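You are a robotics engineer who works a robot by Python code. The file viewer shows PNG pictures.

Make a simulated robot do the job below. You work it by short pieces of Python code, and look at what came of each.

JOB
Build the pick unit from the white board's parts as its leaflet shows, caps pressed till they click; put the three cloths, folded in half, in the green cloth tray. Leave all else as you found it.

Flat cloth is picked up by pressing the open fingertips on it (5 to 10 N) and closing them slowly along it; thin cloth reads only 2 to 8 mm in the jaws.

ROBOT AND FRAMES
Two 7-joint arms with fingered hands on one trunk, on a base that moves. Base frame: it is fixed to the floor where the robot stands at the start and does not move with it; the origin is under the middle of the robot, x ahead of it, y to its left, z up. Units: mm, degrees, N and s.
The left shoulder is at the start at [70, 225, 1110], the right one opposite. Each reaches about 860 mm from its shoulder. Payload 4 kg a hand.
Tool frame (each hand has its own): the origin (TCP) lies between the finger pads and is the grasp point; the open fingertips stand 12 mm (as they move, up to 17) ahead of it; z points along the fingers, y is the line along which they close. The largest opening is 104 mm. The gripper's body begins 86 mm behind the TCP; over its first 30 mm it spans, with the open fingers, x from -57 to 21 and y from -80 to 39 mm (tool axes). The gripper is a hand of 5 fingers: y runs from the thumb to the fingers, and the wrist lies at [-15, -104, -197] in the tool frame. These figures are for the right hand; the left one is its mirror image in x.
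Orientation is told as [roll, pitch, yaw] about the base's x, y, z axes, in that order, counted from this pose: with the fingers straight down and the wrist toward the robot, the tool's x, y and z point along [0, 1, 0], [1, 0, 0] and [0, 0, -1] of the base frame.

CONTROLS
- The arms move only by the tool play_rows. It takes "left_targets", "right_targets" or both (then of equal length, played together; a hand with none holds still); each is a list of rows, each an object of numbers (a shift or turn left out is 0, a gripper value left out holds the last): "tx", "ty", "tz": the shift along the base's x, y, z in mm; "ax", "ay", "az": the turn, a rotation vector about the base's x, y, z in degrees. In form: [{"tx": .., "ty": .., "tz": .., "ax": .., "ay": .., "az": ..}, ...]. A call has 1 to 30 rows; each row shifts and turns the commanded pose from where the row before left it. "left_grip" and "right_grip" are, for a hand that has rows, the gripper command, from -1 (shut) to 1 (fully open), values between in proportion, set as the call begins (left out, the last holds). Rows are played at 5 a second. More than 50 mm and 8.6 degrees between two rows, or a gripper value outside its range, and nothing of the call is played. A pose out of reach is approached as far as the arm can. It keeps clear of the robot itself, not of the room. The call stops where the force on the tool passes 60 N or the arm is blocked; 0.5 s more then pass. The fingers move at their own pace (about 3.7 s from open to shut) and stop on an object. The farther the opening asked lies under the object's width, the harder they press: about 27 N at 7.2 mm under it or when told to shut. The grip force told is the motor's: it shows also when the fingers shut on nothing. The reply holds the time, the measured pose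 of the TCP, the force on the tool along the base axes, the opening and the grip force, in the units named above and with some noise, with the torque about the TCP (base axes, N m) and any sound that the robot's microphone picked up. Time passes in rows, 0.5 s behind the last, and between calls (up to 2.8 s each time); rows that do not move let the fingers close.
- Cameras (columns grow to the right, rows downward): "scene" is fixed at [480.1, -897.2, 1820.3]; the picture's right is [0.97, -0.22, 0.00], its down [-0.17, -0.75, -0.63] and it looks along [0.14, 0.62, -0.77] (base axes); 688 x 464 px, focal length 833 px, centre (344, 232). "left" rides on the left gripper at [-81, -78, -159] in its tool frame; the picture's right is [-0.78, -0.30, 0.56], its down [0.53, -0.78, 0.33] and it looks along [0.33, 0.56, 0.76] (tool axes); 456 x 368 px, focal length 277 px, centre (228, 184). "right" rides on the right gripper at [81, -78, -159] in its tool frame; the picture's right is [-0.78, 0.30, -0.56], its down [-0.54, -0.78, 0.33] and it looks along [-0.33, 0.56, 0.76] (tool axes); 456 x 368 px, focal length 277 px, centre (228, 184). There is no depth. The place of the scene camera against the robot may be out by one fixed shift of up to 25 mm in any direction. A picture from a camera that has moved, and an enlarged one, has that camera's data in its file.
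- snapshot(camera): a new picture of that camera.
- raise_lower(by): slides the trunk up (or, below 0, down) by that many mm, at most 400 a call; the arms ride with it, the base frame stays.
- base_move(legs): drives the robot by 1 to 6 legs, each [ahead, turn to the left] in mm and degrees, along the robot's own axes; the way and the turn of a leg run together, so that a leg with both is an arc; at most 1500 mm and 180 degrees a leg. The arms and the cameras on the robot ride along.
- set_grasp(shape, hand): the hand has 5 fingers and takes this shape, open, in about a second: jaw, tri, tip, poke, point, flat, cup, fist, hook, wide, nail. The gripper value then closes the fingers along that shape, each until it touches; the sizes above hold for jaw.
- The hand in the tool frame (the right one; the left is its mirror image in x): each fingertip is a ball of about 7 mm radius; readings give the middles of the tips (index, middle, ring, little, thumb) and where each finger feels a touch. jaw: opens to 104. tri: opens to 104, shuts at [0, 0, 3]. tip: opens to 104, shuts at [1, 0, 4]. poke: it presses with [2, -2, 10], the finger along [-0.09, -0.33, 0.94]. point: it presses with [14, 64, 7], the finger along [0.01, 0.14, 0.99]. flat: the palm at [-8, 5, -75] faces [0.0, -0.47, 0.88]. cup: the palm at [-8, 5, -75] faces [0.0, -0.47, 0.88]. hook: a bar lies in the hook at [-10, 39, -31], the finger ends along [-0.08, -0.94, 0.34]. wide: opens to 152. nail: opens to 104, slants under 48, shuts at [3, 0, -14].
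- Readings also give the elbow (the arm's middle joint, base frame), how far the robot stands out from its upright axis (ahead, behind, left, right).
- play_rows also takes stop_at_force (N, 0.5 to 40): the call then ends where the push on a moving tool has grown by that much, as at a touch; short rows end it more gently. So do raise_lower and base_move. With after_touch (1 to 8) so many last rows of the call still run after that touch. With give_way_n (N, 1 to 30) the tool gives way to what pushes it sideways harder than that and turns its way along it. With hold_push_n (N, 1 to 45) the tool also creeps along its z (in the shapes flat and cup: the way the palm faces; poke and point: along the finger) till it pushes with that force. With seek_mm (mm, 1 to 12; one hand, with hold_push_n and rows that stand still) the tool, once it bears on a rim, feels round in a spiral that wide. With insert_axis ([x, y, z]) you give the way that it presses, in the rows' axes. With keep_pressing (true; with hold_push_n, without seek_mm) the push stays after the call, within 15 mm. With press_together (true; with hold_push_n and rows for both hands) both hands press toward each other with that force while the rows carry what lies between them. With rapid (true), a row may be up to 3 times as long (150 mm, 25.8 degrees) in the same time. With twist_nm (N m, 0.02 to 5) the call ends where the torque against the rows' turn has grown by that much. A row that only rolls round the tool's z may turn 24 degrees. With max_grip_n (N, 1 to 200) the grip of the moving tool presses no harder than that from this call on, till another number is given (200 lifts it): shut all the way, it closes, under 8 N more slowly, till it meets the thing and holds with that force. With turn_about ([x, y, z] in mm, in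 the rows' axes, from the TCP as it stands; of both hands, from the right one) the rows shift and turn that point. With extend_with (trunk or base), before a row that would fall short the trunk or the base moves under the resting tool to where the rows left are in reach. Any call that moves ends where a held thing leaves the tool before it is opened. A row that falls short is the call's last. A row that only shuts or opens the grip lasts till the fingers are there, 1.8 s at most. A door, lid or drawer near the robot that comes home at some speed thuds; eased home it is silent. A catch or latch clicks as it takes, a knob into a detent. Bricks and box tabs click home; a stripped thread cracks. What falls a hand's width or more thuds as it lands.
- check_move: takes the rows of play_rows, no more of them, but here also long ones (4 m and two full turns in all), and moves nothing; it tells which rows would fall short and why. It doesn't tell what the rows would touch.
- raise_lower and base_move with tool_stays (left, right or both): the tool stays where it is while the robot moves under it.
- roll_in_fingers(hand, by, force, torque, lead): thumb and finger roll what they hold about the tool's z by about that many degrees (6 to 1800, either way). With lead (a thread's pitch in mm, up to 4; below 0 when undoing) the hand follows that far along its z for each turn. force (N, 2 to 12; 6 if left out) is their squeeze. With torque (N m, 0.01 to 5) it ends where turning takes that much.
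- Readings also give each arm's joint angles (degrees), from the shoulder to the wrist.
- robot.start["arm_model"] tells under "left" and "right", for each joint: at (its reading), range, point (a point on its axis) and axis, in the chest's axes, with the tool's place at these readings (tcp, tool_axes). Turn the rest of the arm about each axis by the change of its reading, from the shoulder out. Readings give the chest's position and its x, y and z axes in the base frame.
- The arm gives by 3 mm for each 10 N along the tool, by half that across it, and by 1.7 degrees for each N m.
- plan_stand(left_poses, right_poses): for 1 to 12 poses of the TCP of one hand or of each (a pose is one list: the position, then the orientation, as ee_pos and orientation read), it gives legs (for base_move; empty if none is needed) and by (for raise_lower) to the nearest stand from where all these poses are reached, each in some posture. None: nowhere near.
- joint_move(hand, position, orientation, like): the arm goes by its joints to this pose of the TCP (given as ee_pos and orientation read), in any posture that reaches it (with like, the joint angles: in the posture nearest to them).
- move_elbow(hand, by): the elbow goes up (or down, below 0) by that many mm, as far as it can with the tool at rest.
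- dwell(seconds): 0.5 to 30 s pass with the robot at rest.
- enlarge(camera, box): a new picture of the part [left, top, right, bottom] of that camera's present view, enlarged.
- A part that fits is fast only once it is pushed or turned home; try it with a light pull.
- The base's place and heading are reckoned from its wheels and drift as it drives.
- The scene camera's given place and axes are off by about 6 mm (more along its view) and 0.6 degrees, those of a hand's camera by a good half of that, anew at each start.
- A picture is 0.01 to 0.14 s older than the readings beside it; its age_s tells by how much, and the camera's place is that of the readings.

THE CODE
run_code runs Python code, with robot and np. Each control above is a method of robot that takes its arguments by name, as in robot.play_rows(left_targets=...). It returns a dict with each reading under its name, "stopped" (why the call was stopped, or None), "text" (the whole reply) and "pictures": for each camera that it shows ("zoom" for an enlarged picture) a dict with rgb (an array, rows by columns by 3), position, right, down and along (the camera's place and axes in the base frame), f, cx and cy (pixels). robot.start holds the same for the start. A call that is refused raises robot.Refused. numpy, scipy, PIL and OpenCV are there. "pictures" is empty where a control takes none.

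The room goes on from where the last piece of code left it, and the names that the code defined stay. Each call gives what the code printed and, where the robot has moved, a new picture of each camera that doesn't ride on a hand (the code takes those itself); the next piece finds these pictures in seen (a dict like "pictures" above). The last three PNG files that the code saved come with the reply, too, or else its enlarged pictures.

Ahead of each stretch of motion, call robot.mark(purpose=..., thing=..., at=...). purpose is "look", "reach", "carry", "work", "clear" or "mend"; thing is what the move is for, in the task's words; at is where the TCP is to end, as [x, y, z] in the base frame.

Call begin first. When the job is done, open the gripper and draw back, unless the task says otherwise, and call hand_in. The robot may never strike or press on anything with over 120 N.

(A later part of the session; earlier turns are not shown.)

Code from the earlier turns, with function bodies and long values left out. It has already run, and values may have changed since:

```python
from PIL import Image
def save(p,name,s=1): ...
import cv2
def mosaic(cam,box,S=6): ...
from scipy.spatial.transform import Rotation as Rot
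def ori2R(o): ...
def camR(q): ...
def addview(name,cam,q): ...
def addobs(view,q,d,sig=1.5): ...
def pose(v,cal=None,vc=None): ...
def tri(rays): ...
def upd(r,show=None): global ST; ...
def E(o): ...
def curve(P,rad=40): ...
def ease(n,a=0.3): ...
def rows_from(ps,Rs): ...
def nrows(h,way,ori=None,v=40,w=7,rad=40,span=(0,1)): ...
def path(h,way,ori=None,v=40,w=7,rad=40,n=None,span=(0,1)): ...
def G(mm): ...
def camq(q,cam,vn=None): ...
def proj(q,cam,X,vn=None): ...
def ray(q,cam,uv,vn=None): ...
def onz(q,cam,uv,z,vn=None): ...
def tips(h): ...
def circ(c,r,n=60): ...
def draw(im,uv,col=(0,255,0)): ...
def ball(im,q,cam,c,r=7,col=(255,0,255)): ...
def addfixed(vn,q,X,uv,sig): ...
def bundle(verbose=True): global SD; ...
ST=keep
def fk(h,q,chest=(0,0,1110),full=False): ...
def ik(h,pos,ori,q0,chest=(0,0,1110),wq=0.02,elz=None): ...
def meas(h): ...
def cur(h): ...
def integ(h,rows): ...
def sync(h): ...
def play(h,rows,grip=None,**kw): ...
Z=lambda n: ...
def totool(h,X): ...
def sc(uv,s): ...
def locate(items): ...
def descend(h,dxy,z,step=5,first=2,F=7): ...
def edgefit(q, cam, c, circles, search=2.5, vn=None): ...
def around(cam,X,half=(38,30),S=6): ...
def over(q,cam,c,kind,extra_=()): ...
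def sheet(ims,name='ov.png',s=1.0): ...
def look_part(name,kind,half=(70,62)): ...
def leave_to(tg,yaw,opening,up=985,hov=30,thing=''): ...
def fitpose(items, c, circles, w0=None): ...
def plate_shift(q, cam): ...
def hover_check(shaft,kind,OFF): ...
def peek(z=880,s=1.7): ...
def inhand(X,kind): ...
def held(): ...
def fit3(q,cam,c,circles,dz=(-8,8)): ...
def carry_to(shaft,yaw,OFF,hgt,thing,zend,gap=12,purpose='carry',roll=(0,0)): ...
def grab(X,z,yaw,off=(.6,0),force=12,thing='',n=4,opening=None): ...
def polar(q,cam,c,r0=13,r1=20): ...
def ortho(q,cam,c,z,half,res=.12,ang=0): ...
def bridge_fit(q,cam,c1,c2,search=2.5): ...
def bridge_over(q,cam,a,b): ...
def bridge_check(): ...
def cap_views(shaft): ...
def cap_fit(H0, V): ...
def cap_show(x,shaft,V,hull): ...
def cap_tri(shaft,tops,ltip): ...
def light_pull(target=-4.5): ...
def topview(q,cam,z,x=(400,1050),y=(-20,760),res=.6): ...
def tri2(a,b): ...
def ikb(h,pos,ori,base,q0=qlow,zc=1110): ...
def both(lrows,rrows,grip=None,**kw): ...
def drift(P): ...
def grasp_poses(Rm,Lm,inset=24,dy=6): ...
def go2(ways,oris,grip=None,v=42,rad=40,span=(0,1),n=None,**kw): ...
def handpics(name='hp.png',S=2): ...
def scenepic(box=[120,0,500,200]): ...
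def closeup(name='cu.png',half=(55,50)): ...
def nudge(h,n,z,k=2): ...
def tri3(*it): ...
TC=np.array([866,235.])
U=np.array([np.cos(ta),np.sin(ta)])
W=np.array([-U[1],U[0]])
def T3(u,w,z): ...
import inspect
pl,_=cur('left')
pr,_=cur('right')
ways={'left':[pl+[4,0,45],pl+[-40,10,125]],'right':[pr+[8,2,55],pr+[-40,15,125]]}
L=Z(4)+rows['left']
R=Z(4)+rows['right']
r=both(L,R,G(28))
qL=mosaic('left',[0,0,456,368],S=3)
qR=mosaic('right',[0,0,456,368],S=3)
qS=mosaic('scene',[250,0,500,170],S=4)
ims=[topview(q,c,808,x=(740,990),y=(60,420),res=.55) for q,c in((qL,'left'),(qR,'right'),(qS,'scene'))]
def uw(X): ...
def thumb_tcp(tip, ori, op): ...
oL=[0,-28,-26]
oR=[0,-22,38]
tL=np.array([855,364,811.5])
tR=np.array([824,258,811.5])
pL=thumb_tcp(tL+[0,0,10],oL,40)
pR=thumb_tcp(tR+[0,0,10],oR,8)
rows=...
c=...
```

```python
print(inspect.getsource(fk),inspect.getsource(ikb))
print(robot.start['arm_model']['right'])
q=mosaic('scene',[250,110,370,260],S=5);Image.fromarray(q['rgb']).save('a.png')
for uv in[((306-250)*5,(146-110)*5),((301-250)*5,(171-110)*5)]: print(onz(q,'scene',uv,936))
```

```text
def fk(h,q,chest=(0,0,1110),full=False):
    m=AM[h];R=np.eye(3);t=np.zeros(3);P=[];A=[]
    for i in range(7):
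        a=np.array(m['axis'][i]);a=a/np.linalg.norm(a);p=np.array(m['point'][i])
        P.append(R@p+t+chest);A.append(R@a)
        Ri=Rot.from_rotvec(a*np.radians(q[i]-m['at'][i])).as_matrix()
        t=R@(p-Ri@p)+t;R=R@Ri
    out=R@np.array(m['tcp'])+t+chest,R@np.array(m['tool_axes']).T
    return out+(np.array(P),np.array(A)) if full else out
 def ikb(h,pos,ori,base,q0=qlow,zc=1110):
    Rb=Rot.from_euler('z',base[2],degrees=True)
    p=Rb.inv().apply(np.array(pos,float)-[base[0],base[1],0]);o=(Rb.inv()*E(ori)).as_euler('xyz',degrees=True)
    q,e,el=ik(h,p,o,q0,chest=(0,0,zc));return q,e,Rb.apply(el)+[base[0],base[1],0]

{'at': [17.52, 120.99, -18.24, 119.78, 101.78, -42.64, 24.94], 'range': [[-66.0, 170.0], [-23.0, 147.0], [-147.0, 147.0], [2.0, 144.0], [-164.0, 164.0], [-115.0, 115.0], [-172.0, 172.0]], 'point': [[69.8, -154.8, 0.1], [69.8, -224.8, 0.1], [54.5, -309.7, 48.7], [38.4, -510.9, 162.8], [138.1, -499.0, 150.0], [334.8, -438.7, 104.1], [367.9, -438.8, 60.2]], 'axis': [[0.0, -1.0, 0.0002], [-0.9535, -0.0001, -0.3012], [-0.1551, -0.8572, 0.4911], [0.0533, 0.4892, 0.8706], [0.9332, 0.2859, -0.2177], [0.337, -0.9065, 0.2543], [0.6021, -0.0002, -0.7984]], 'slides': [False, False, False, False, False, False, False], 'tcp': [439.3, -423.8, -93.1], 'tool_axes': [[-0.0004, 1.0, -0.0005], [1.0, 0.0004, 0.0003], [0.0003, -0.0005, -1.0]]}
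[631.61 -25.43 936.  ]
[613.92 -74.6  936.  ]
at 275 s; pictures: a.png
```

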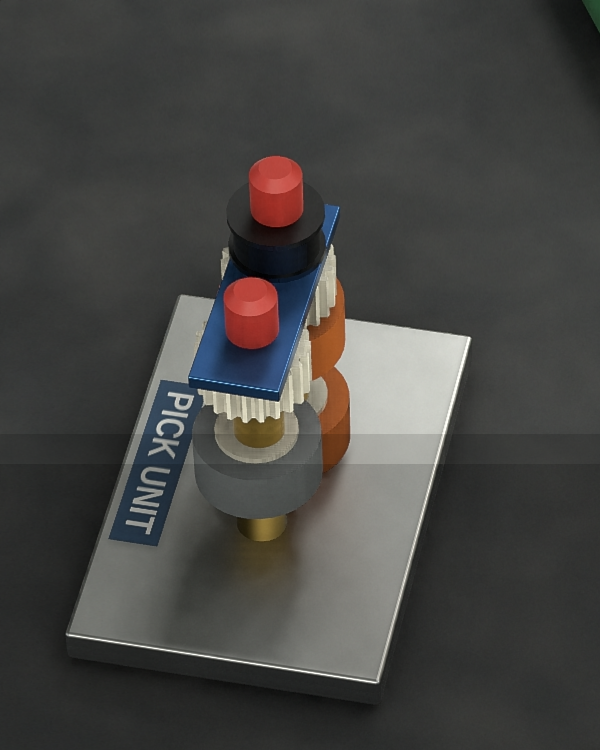

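```python
BASE=(123.7,344.6,6.0)
def armpts(h,pos,ori,q0=None):
    q0=np.array(ST[h+'_joint angles']) if q0 is None else q0
    q,e,el=ikb(h,pos,ori,BASE,q0=q0)
    p,R,P,A=fk(h,q,full=True);Rb=Rot.from_euler('z',BASE[2],degrees=True)
    P=Rb.apply(P)+[BASE[0],BASE[1],0]
    return q,e,P
def segd(a,b,X):
    t=np.clip((X-a)@(b-a)/((b-a)@(b-a)),0,1);return np.linalg.norm(a+t*(b-a)-X)
cap=np.array([631,-22,928.])
for o in([0,-22,38],[0,-16,36],[0,-14,32],[0,-8,12]):
    p=thumb_tcp(tR,o,14) if o[2]>20 else [915,135,829]
    q,e,P=armpts('right',p,o);print(o,np.round(q),e,P[3].round(),P[5].round(),'axis-to-cap',segd(P[3],P[5],cap).round(),segd(P[1],P[3],cap).round())
q,e,P=armpts('left',thumb_tcp(tL,oL,40),oL);print(np.round(q),e,P[3].round(),P[5].round())
```

```text
[0, -22, 38] [ 56.  39. -62.  81.  59. -32.   6.] 0.005992068563010107 [463. -42. 969.] [708. 149. 964.] axis-to-cap 96.0 174.0
[0, -16, 36] [ 59.  37. -62.  79.  58. -40.   9.] 0.004336191065917453 [474. -30. 976.] [718. 163. 980.] axis-to-cap 104.0 164.0
[0, -14, 32] [ 59.  36. -63.  80.  52. -43.  16.] 0.0051813866111126644 [478. -25. 977.] [717. 173. 985.] axis-to-cap 109.0 161.0
[0, -8, 12] [ 67.  34. -61.  56.  55. -48.  15.] 0.0032255234940521404 [ 498.  -12. 1008.] [ 790.   93. 1010.] axis-to-cap 97.0 155.0
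[ 71.   9. -85.  57.  32. -23.  46.] 0.008404178511952852 [ 476.  639. 1004.] [716. 448. 953.]
at 275 s; pictures: none, as the robot has not moved
```

```python
oL=[0,-28,-26];oR=[0,-16,36];opL=38;opR=20
pL=thumb_tcp(tL+[0,0,10],oL,opL);pR=thumb_tcp(tR+[0,0,10],oR,opR)
rows={'left':path('left',[pL+[-5,0,45],pL],oL,n=11,span=(0,.75)),'right':path('right',[pR+[0,-20,55],pR],oR,n=11,span=(0,.75))}
c=robot.check_move(left_targets=rows['left'],right_targets=rows['right'])['text'];assert c.startswith('every row'),c
robot.mark(purpose='mend',thing='white cloth: even out its two layers',at=[float(x) for x in pL.round()])
r=upd(robot.play_rows(left_targets=rows['left'],right_targets=rows['right'],left_grip=G(opL),right_grip=G(opR)),['left','right'])
for h in rows: integ(h,rows[h]);sync(h)
print(r['right_elbow'],r['left_elbow'])
def tips(h):
    Rm=E(ST[h+'_orientation']).as_matrix()@np.array([[0,1,0],[1,0,0],[0,0,-1]])
    return (np.array(ST[h+'_ee_pos'])+np.array(ST[h+'_fingertips'])@Rm.T).round(1)
print(tips('left'),tips('right'))
handpics()
sheet([around('left',tL,(55,50))['rgb'],around('right',tR,(55,50))['rgb'],around('scene',tL,(45,50))['rgb']],'cu.png')
```

```text
left pos [874.2, 353.6, 836.8] ori [0.1, -27.7, -26.3] F [0.2, 0.0, -0.3] M [-0.16, 0.01, -0.03] open 35.3 gf 0.0
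right pos [837.0, 268.0, 829.4] ori [-0.1, -15.6, 36.2] F [-0.5, 0.7, 1.3] M [-0.25, 0.17, -0.13] open 19.8 gf 0.1
  > left joints allow a turn about the tool's z of: [10.0, -80.0]
  > right joints allow a turn about the tool's z of: [150.0, -70.0]
[477.0, -25.0, 980.0] [477.0, 641.0, 1013.0]
[[894.  337.7 845.7]
 [901.8 352.  845.6]
 [907.4 368.3 849.7]
 [910.5 383.7 860.5]
 [854.9 363.8 821.5]] [[847.4 283.1 830.3]
 [857.  269.1 830.5]
 [868.5 255.6 833.6]
 [874.9 243.  845.8]
 [823.7 257.7 821.6]]
at 277 s; pictures: scene, hp.png, cu.png
```

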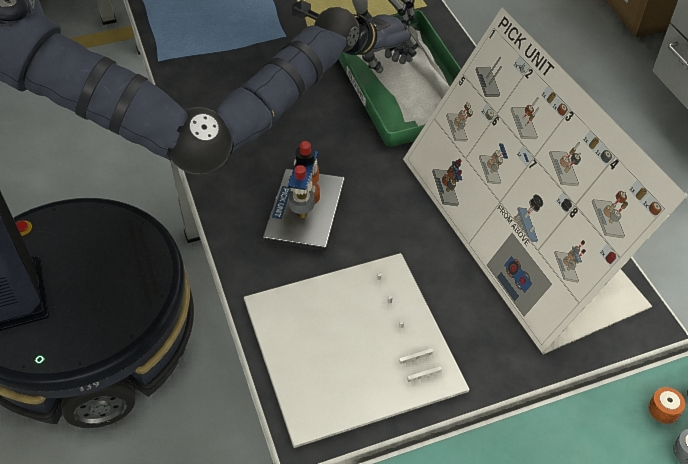

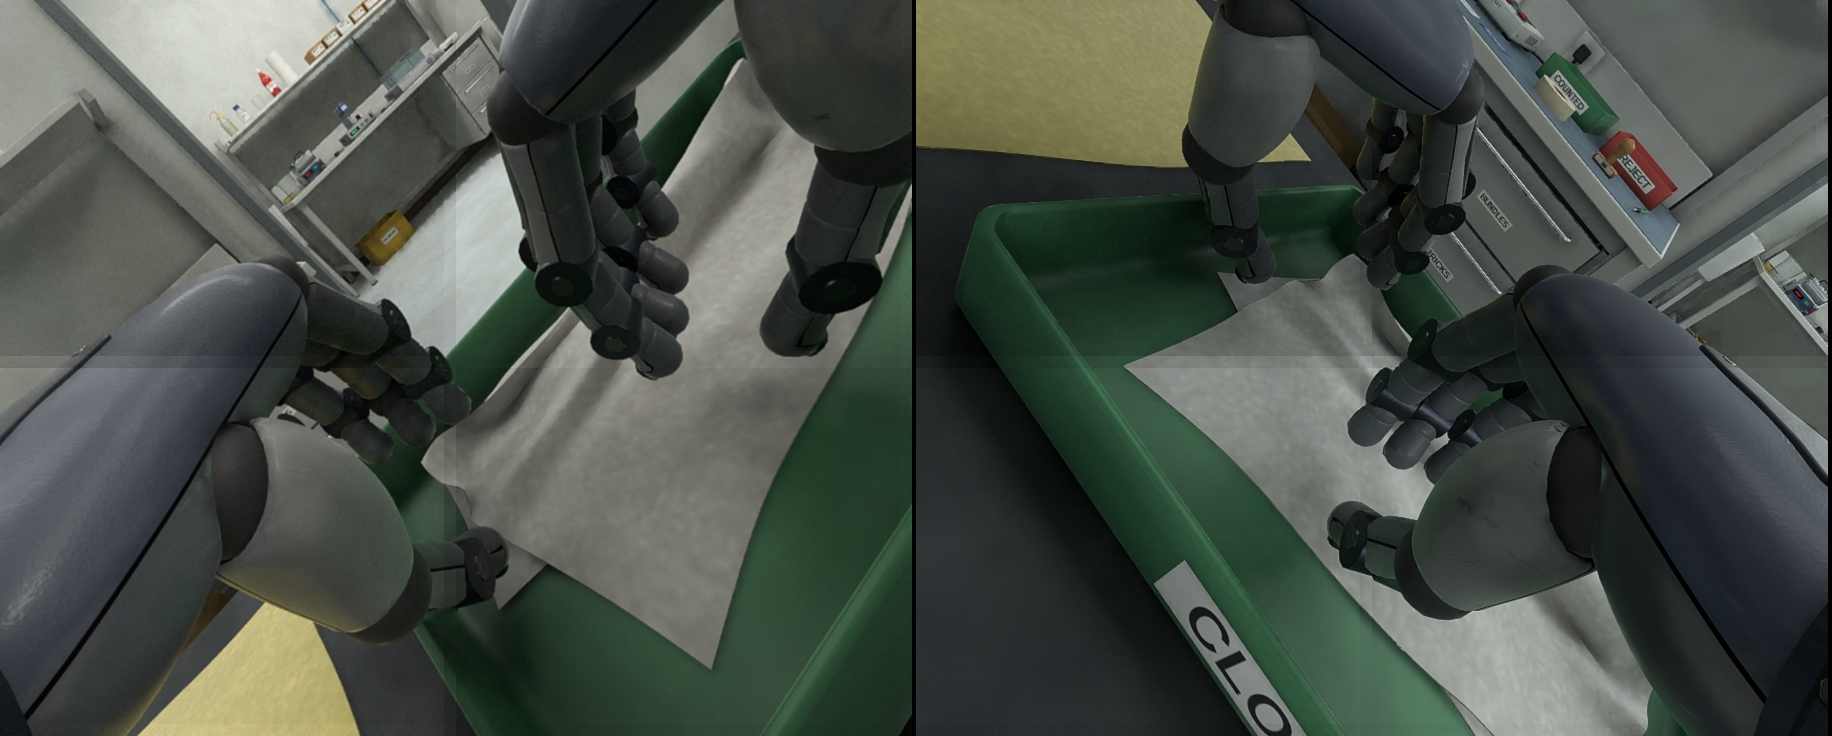

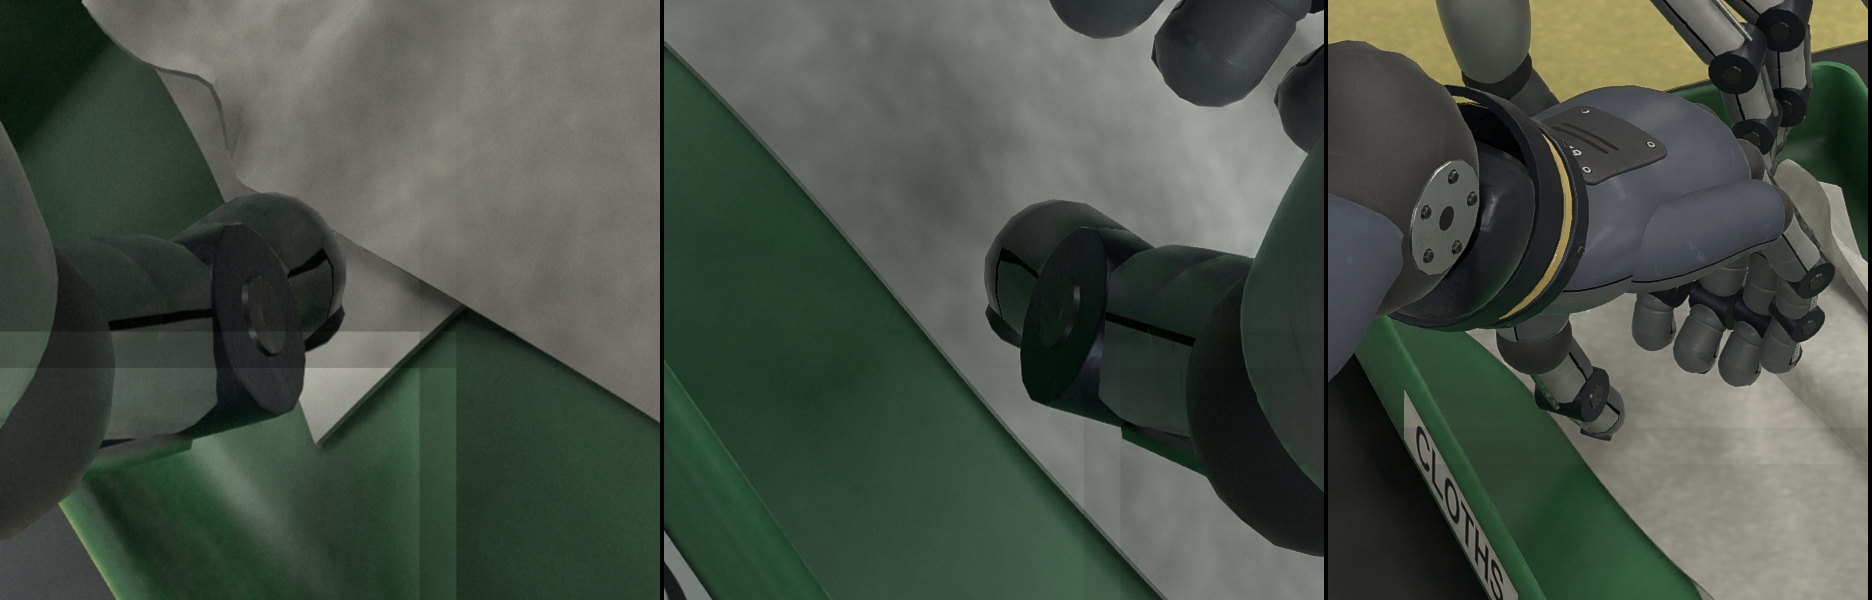

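```python
qL=mosaic('left',[0,0,456,368],S=2);qR=mosaic('right',[0,0,456,368],S=2)
print('bottom-left corner',tri3((qL,'left',(499.5,609)),(qR,'right',(1217-916,272))))
print('crossing',tri3((qL,'left',(547.5,564.5)),(qR,'right',(1237-916,311))))
print('top-left corner',tri3((qL,'left',(711,668)),(qR,'right',(1125-916,367))))
ims=[topview(q,c,807,x=(760,960),y=(200,410),res=.3) for q,c in((qL,'left'),(qR,'right'))]
for im in ims:
    for X in(tips('left')[4],tips('right')[4]): cv2.circle(im,(int((410-X[1])/.3),int((960-X[0])/.3)),int(7/.3),(255,0,255),1)
Image.fromarray(np.hstack(ims)).save('tv.png')
```

```text
bottom-left corner (array([853., 376., 802.]), [0.5, 0.5])
crossing (array([850., 355., 804.]), [0.5, 0.5])
top-left corner (array([793., 343., 801.]), [0.6, 0.6])
at 277 s; pictures: tv.png
```

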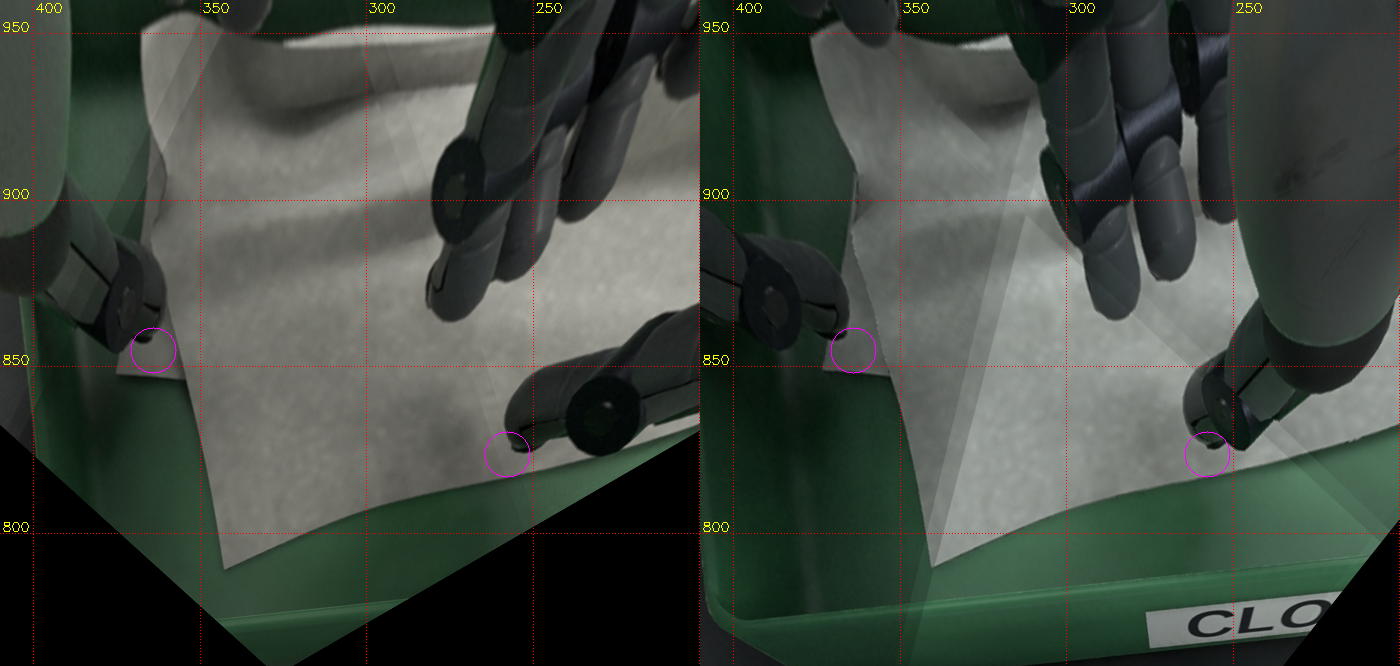

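```python
robot.mark(purpose='mend',thing='white cloth: draw the under layer out to the top one',at=[850,347,826])
r=both([dict(tx=1.7,ty=.7,tz=-4.2)]*2,[dict(tx=.7,tz=-4.2)]*2)
dl=[dict(tx=-x,ty=-x*.27) for x in(3,6,7,7,5)]
r=both(Z(4)+dl,Z(9),hold_push_n=5)
print(tips('left')[4],tips('right')[4])
handpics()
```

```text
left pos [877.6, 355.4, 828.6] ori [0.1, -27.7, -26.3] F [0.7, 0.7, 0.2] M [-0.17, 0.03, -0.06] open 35.3 gf 0.0
right pos [837.9, 267.6, 821.6] ori [-0.1, -15.6, 36.2] F [-0.6, 0.6, 1.3] M [-0.1, -0.1, 0.06] open 19.8 gf 0.1
  > left_touch: [-, -, -, -, [-4.2, -30.4, 12.3]]
  > left joints allow a turn about the tool's z of: [10.0, -80.0]
  > right joints allow a turn about the tool's z of: [140.0, -70.0]
left pos [854.5, 346.4, 826.5] ori [0.3, -28.1, -26.4] F [3.1, 1.5, 8.7] M [-0.06, 0.24, -0.09] open 34.2 gf 0.0
right pos [837.9, 268.6, 821.4] ori [-0.2, -15.7, 36.3] F [-0.2, 0.7, 6.2] M [-0.39, 0.29, -0.13] open 20.9 gf 0.1
  > left_touch: [-, -, -, -, [-3.0, -25.0, 11.7]]
  > left joints allow a turn about the tool's z of: [10.0, -80.0]
  > right joints allow a turn about the tool's z of: [140.0, -70.0]
[839.  355.1 813. ] [824.6 258.3 813.6]
at 280 s; pictures: scene, hp.png
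```

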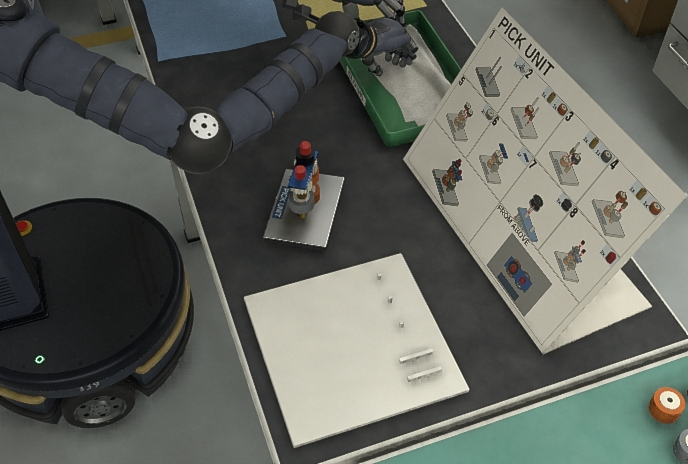

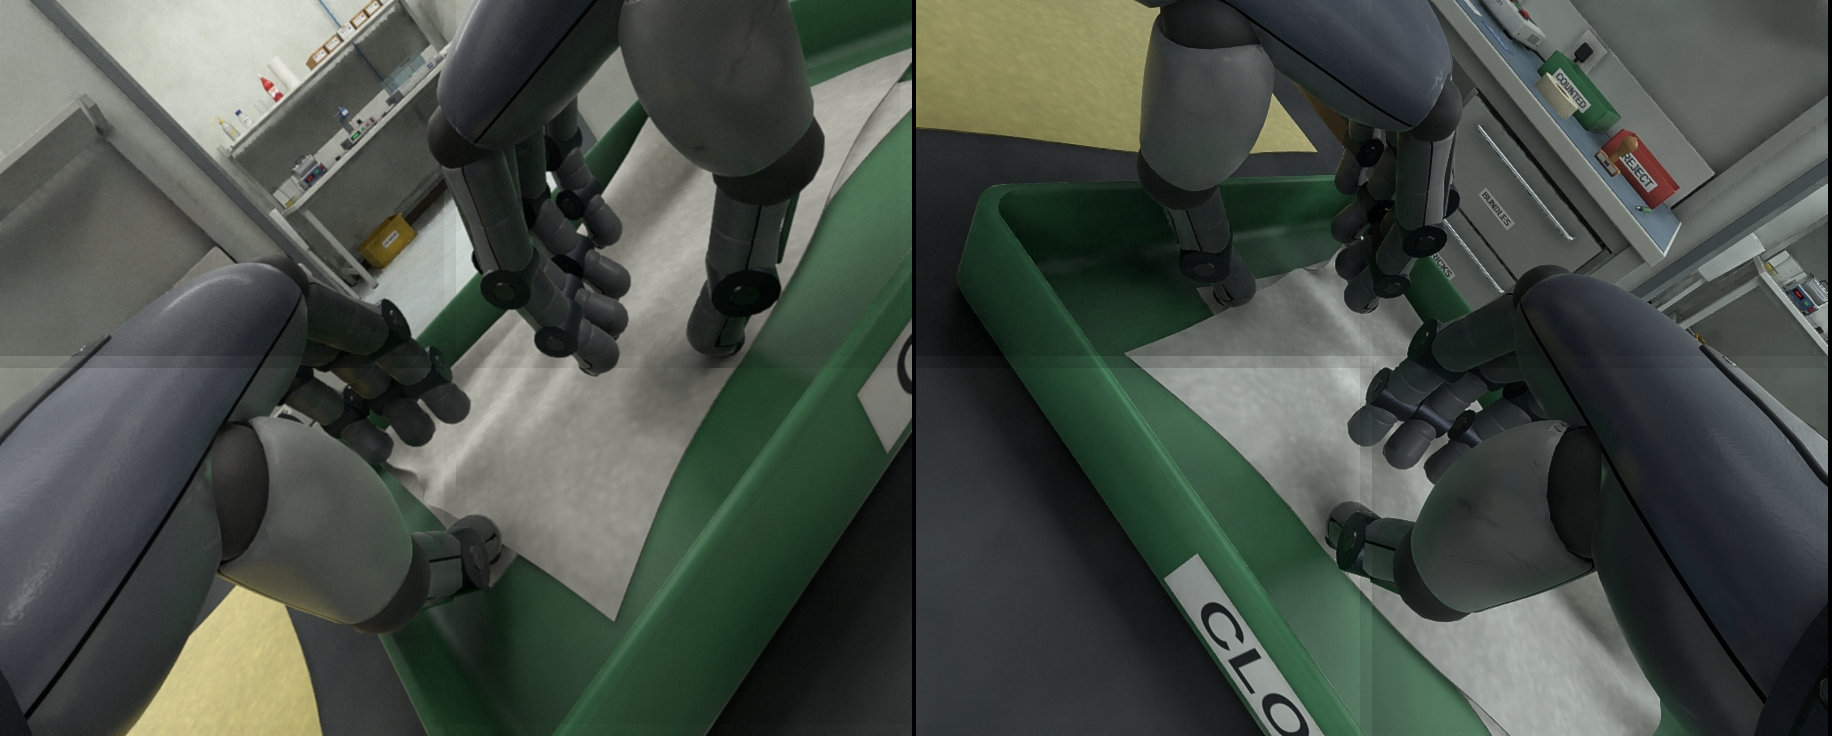

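```python
def tv2(z=805,x=(760,960),y=(200,410),res=.3,name='tv.png',cams=('left','right')):
    ims=[]
    for c in cams:
        q=mosaic(c,[0,0,456,368],S=3) if c!='scene' else mosaic(c,[120,0,500,200],S=4)
        im=topview(q,c,z,x=x,y=y,res=res);ims.append((255*(im/255.)**.8).astype(np.uint8))
    Image.fromarray(np.hstack(ims)).save(name)
tv2()
```

```text
at 280 s; pictures: tv.png
```

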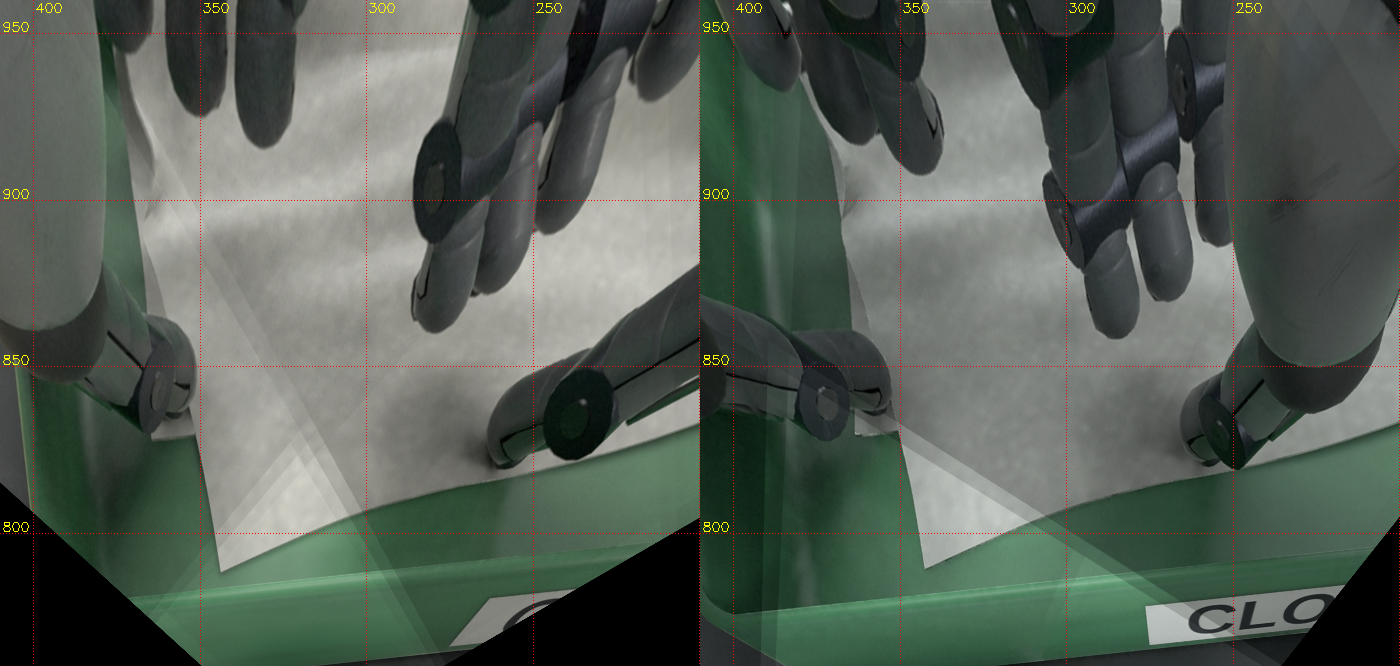

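```python
dl=[dict(tx=-x,ty=-x*.21) for x in(4,7,7,7,6,3)]+Z(1)
dr=Z(1)+[dict(tx=-x,ty=x*.25) for x in(1,3,4,3,2)]+Z(1)
c=robot.check_move(left_targets=dl,right_targets=dr)['text'];assert c.startswith('every row'),c
r=both(dl,dr,hold_push_n=5)
print(tips('left')[4],tips('right')[4])
handpics();tv2(x=(760,980),y=(90,410),res=.35)
```

```text
left pos [820.9, 338.3, 828.4] ori [0.3, -28.2, -26.4] F [4.4, 1.0, 12.8] M [-0.07, 0.28, -0.03] open 37.2 gf 0.0
right pos [825.3, 272.5, 821.2] ori [-0.3, -15.8, 36.3] F [0.4, 1.0, 6.2] M [-0.21, 0.14, -0.21] open 20.5 gf 0.1
  > left_touch: [-, -, -, -, [-3.1, -29.0, 12.5]]
  > left joints allow a turn about the tool's z of: [20.0, -90.0]
  > right joints allow a turn about the tool's z of: [150.0, -80.0]
[800.9 347.  813. ] [812.  262.2 813.3]
at 282 s; pictures: scene, hp.png, tv.png
```

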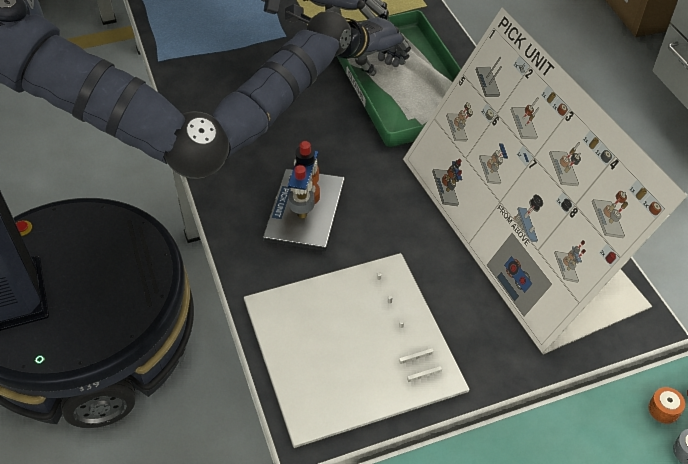

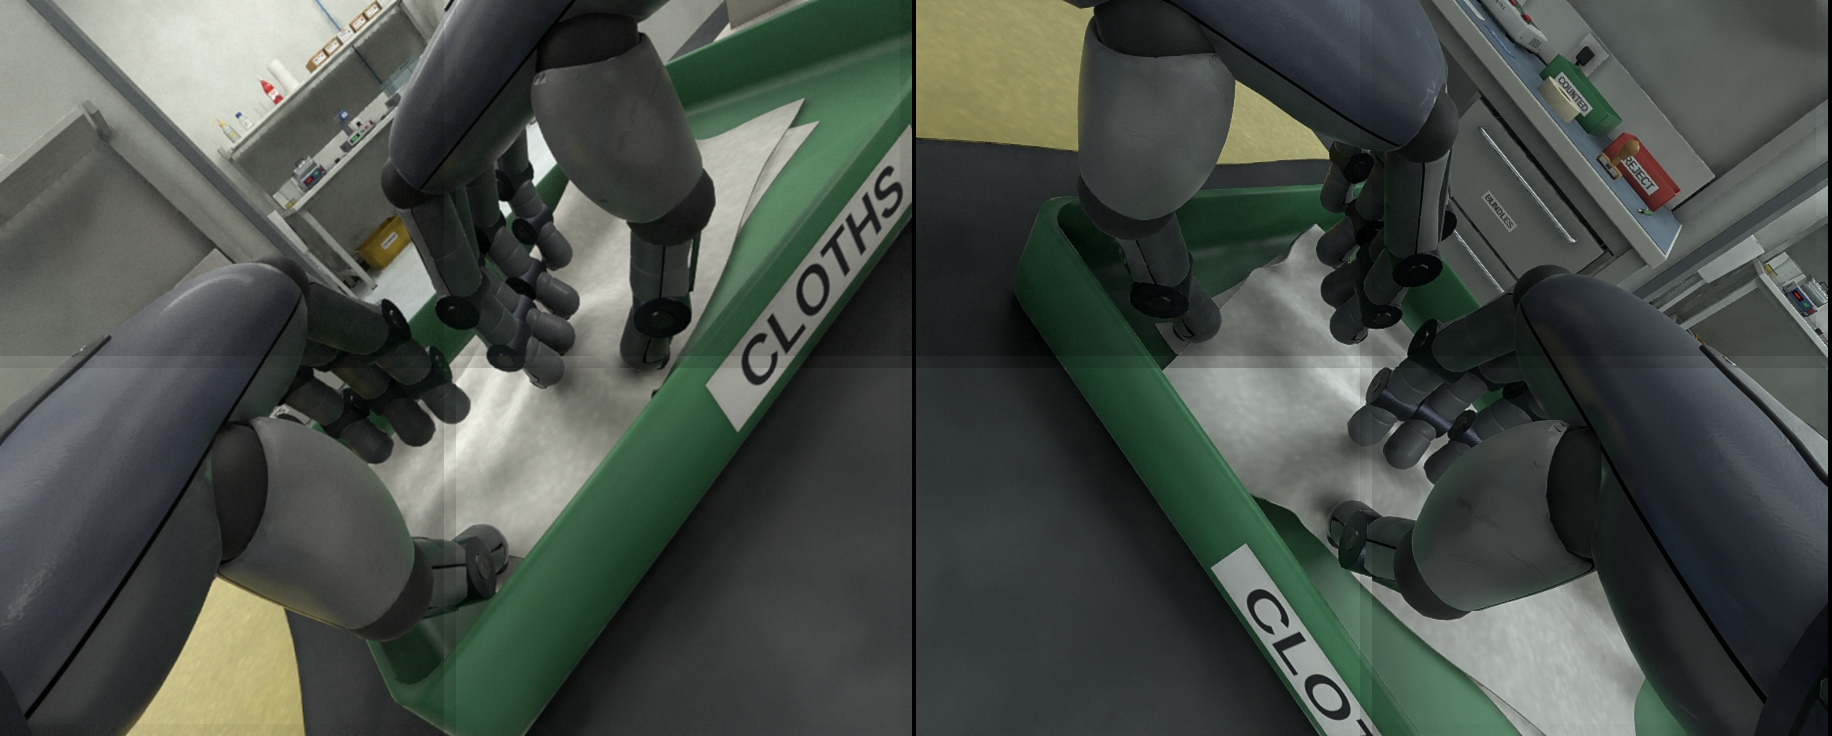

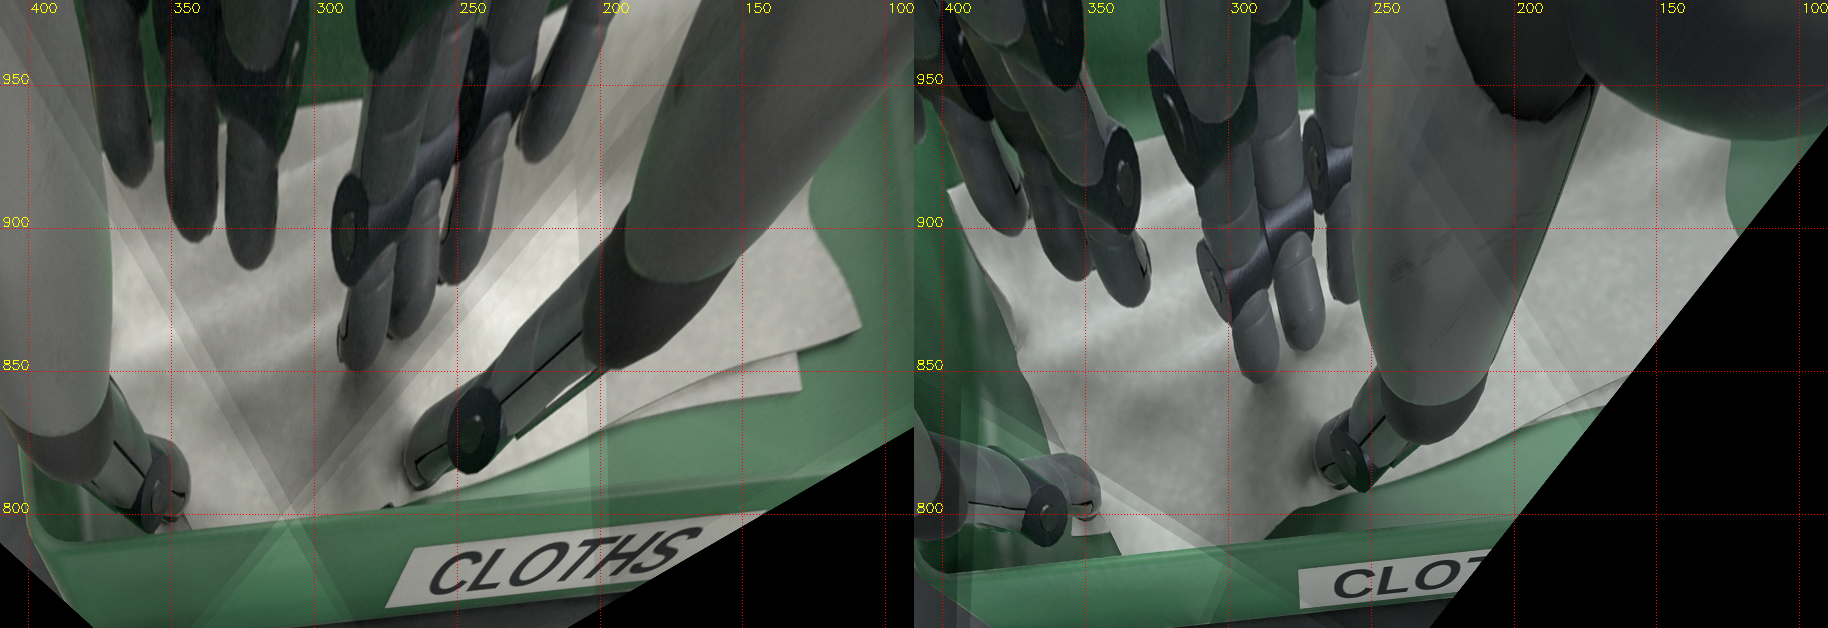

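```python
q=mosaic('scene',[320,0,480,150],S=6);Image.fromarray(q['rgb']).save('a.png')
sheet([around('right',np.array([800,320,806]),(75,70))['rgb'],around('left',np.array([800,300,806]),(75,70))['rgb']],'cu.png')
```

```text
at 282 s; pictures: a.png, cu.png
```

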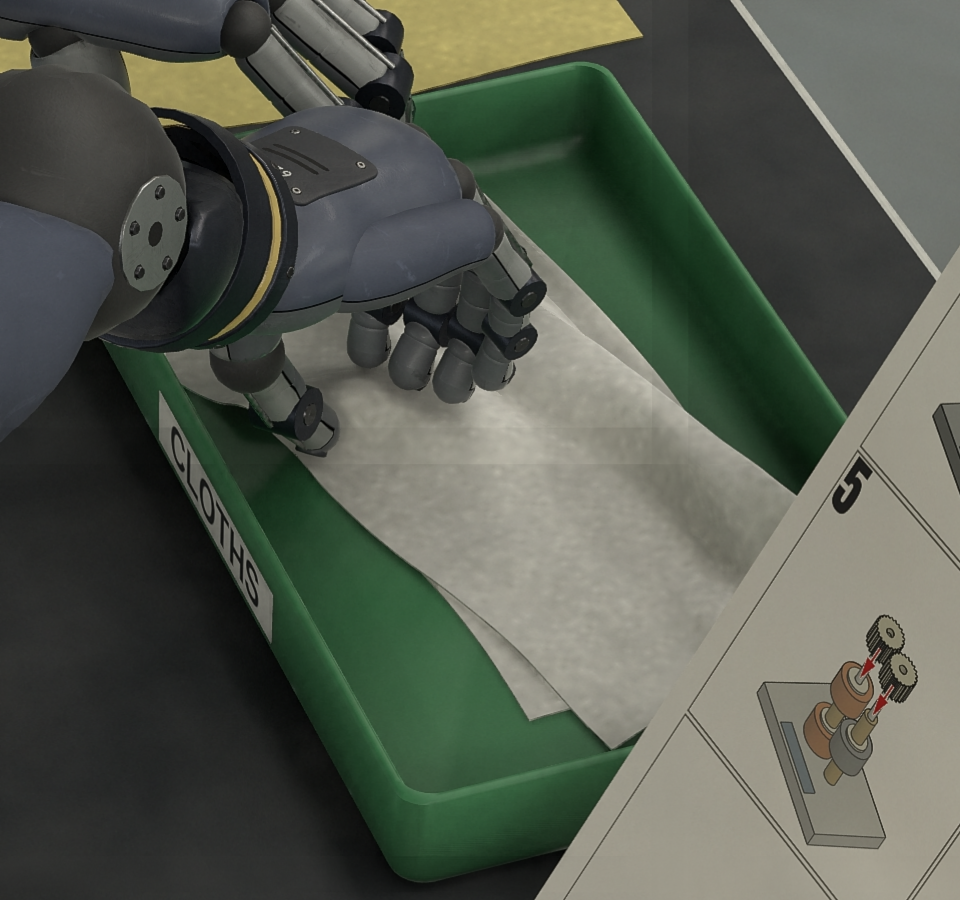

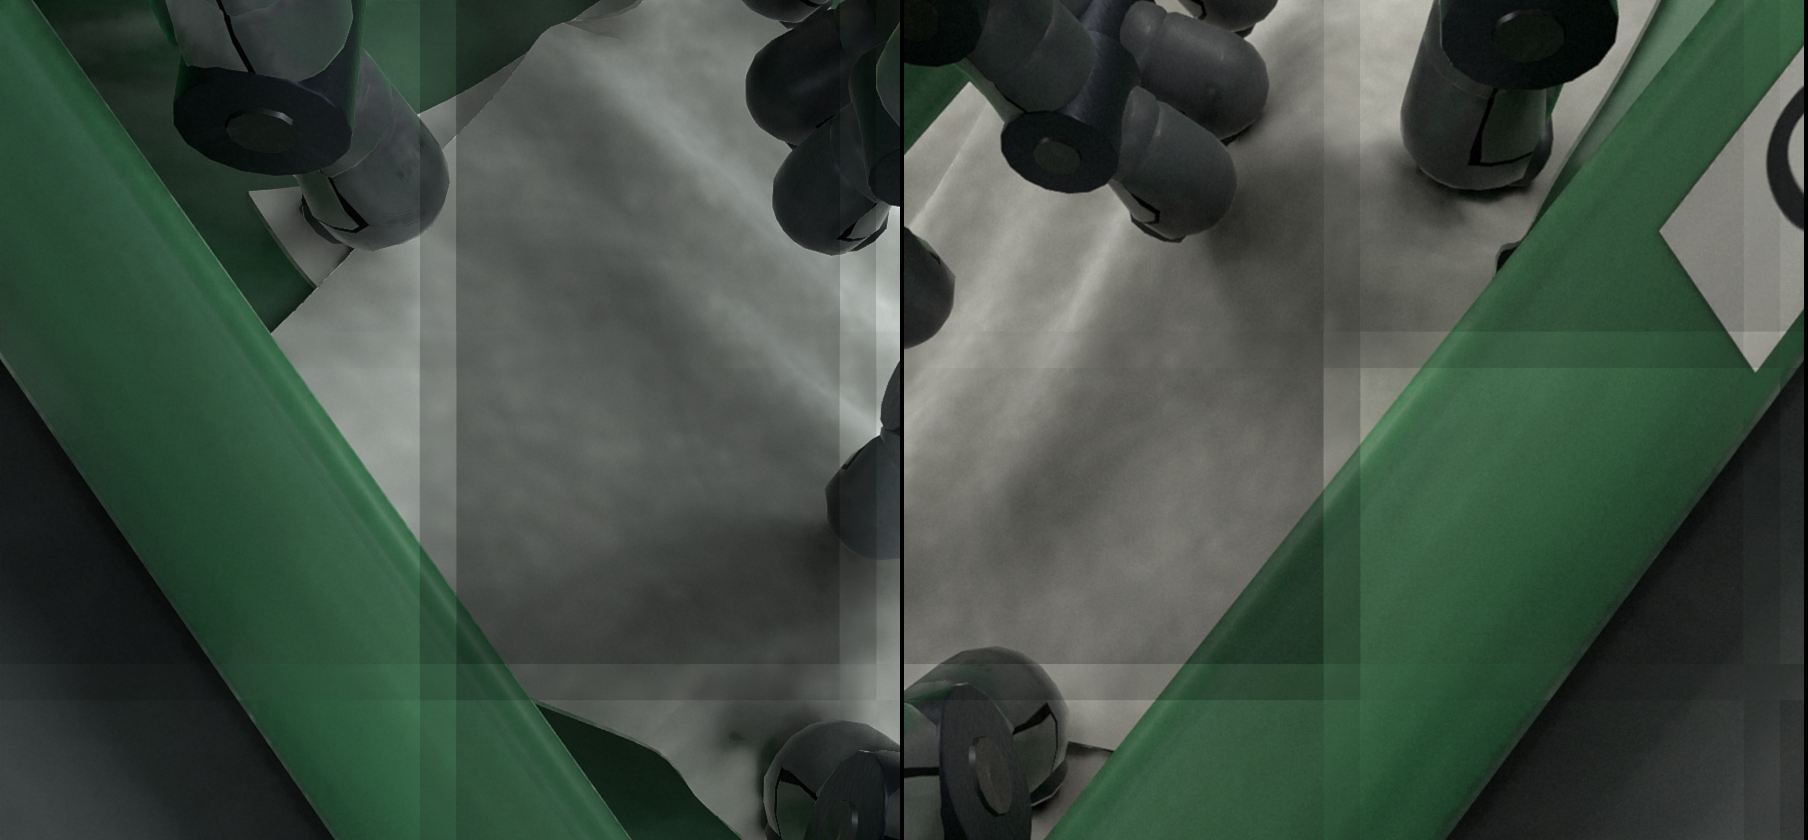

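```python
for o,op in(([0,-12,8],70),([0,-12,6],70),([0,-10,6],80)):
    for t in(T3(-10,-112,813.3),T3(-35,-102,813.3)):
        p=thumb_tcp(t,o,op);q,e,P=armpts('right',p,o);print(o,p.round(),np.round(q),round(e,2),P[3].round(),P[5].round(),'axis-to-cap',segd(P[3],P[5],cap).round())
oL=[0,2,-4];oR=[0,-11,7]
pl,_=cur('left');pr,_=cur('right')
eL=np.array([748,316,872.]);eR=np.array([890,140,915.])
rows={'left':path('left',[pl+[0,0,52],eL],oL,n=11,span=(.35,1),rad=25),'right':path('right',[pr+[3,0,70],eR],oR,n=11,span=(.25,1))}
c=robot.check_move(left_targets=rows['left'],right_targets=rows['right'])['text'];print(c)
```

```text
[0, -12, 8] [909. 128. 826.] [ 63.  37. -59.  64.  46. -46.  26.] 0.01 [484. -29. 995.] [769.  94. 997.] axis-to-cap 85.0
[0, -12, 8] [883. 135. 826.] [ 60.  40. -58.  73.  42. -49.  32.] 0.01 [469. -46. 987.] [743. 101. 997.] axis-to-cap 84.0
[0, -12, 6] [909. 127. 826.] [ 63.  37. -59.  64.  43. -47.  29.] 0.01 [484. -28. 993.] [768.  97. 997.] axis-to-cap 86.0
[0, -12, 6] [883. 134. 826.] [ 60.  40. -58.  73.  39. -51.  34.] 0.01 [470. -44. 985.] [742. 104. 997.] axis-to-cap 85.0
[0, -10, 6] [914. 127. 825.] [ 65.  35. -60.  60.  46. -48.  26.] 0.0 [ 492.  -18. 1000.] [ 780.   98. 1001.] axis-to-cap 91.0
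[0, -10, 6] [889. 135. 825.] [ 62.  38. -59.  70.  42. -51.  32.] 0.01 [478. -37. 992.] [ 754.  105. 1001.] axis-to-cap 89.0
every row is in reach
left fingertips at the last pose, as now bent (base frame): [[774.0, 309.0, 866.0], [775.0, 326.0, 866.0], [777.0, 343.0, 870.0], [781.0, 357.0, 881.0], [723.0, 318.0, 869.0]]
right fingertips at the last pose, as now bent (base frame): [[908.0, 148.0, 915.0], [910.0, 131.0, 915.0], [912.0, 114.0, 918.0], [913.0, 99.0, 931.0], [874.0, 138.0, 909.0]]
at 282 s; pictures: scene
```

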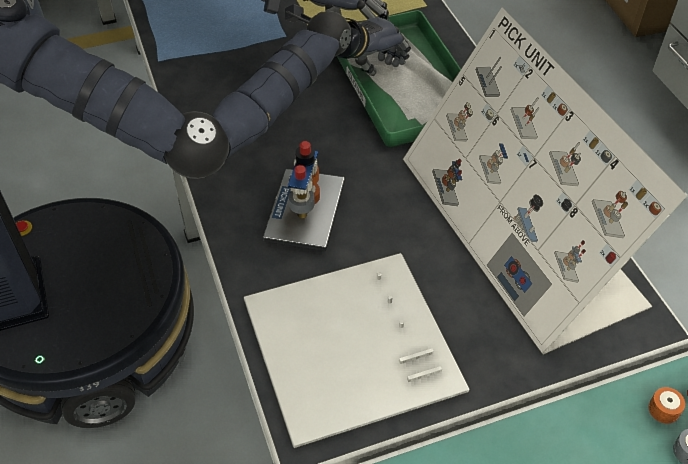

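```python
robot.mark(purpose='mend',thing='white cloth: top layer corners',at=[748,316,872])
r=upd(robot.play_rows(left_targets=rows['left'],right_targets=rows['right'],left_grip=G(60),right_grip=G(78)),['left','right'])
for h in rows: integ(h,rows[h]);sync(h)
print(tips('left'),tips('right'),r['right_elbow'])
handpics();tv2(x=(740,980),y=(70,410),res=.55,cams=('left','right','scene'))
q=mosaic('scene',[320,0,480,150],S=6);Image.fromarray(q['rgb']).save('a.png')
```

```text
left pos [748.5, 315.8, 870.5] ori [-0.1, 2.3, -3.8] F [0.3, 0.0, 0.7] M [0.12, 0.22, 0.03] open 61.6 gf 0.0
right pos [891.4, 139.4, 915.9] ori [0.4, -11.0, 7.0] F [1.0, 1.8, 2.5] M [-0.28, 0.65, -0.16] open 78.7 gf 0.1
  > left joints allow a turn about the tool's z of: [90.0, -50.0]
  > right joints allow a turn about the tool's z of: [100.0, -70.0]
[[785.2 306.8 864.5]
 [785.7 325.  865.1]
 [787.1 340.9 868.8]
 [791.6 355.2 881.5]
 [711.5 318.4 868.5]] [[936.1 151.3 920.8]
 [938.3 134.  920.8]
 [940.3 117.3 924.5]
 [938.6 102.4 938.3]
 [845.8 133.5 904. ]] [487.0, -41.0, 1030.0]
at 285 s; pictures: scene, hp.png, tv.png, a.png
```

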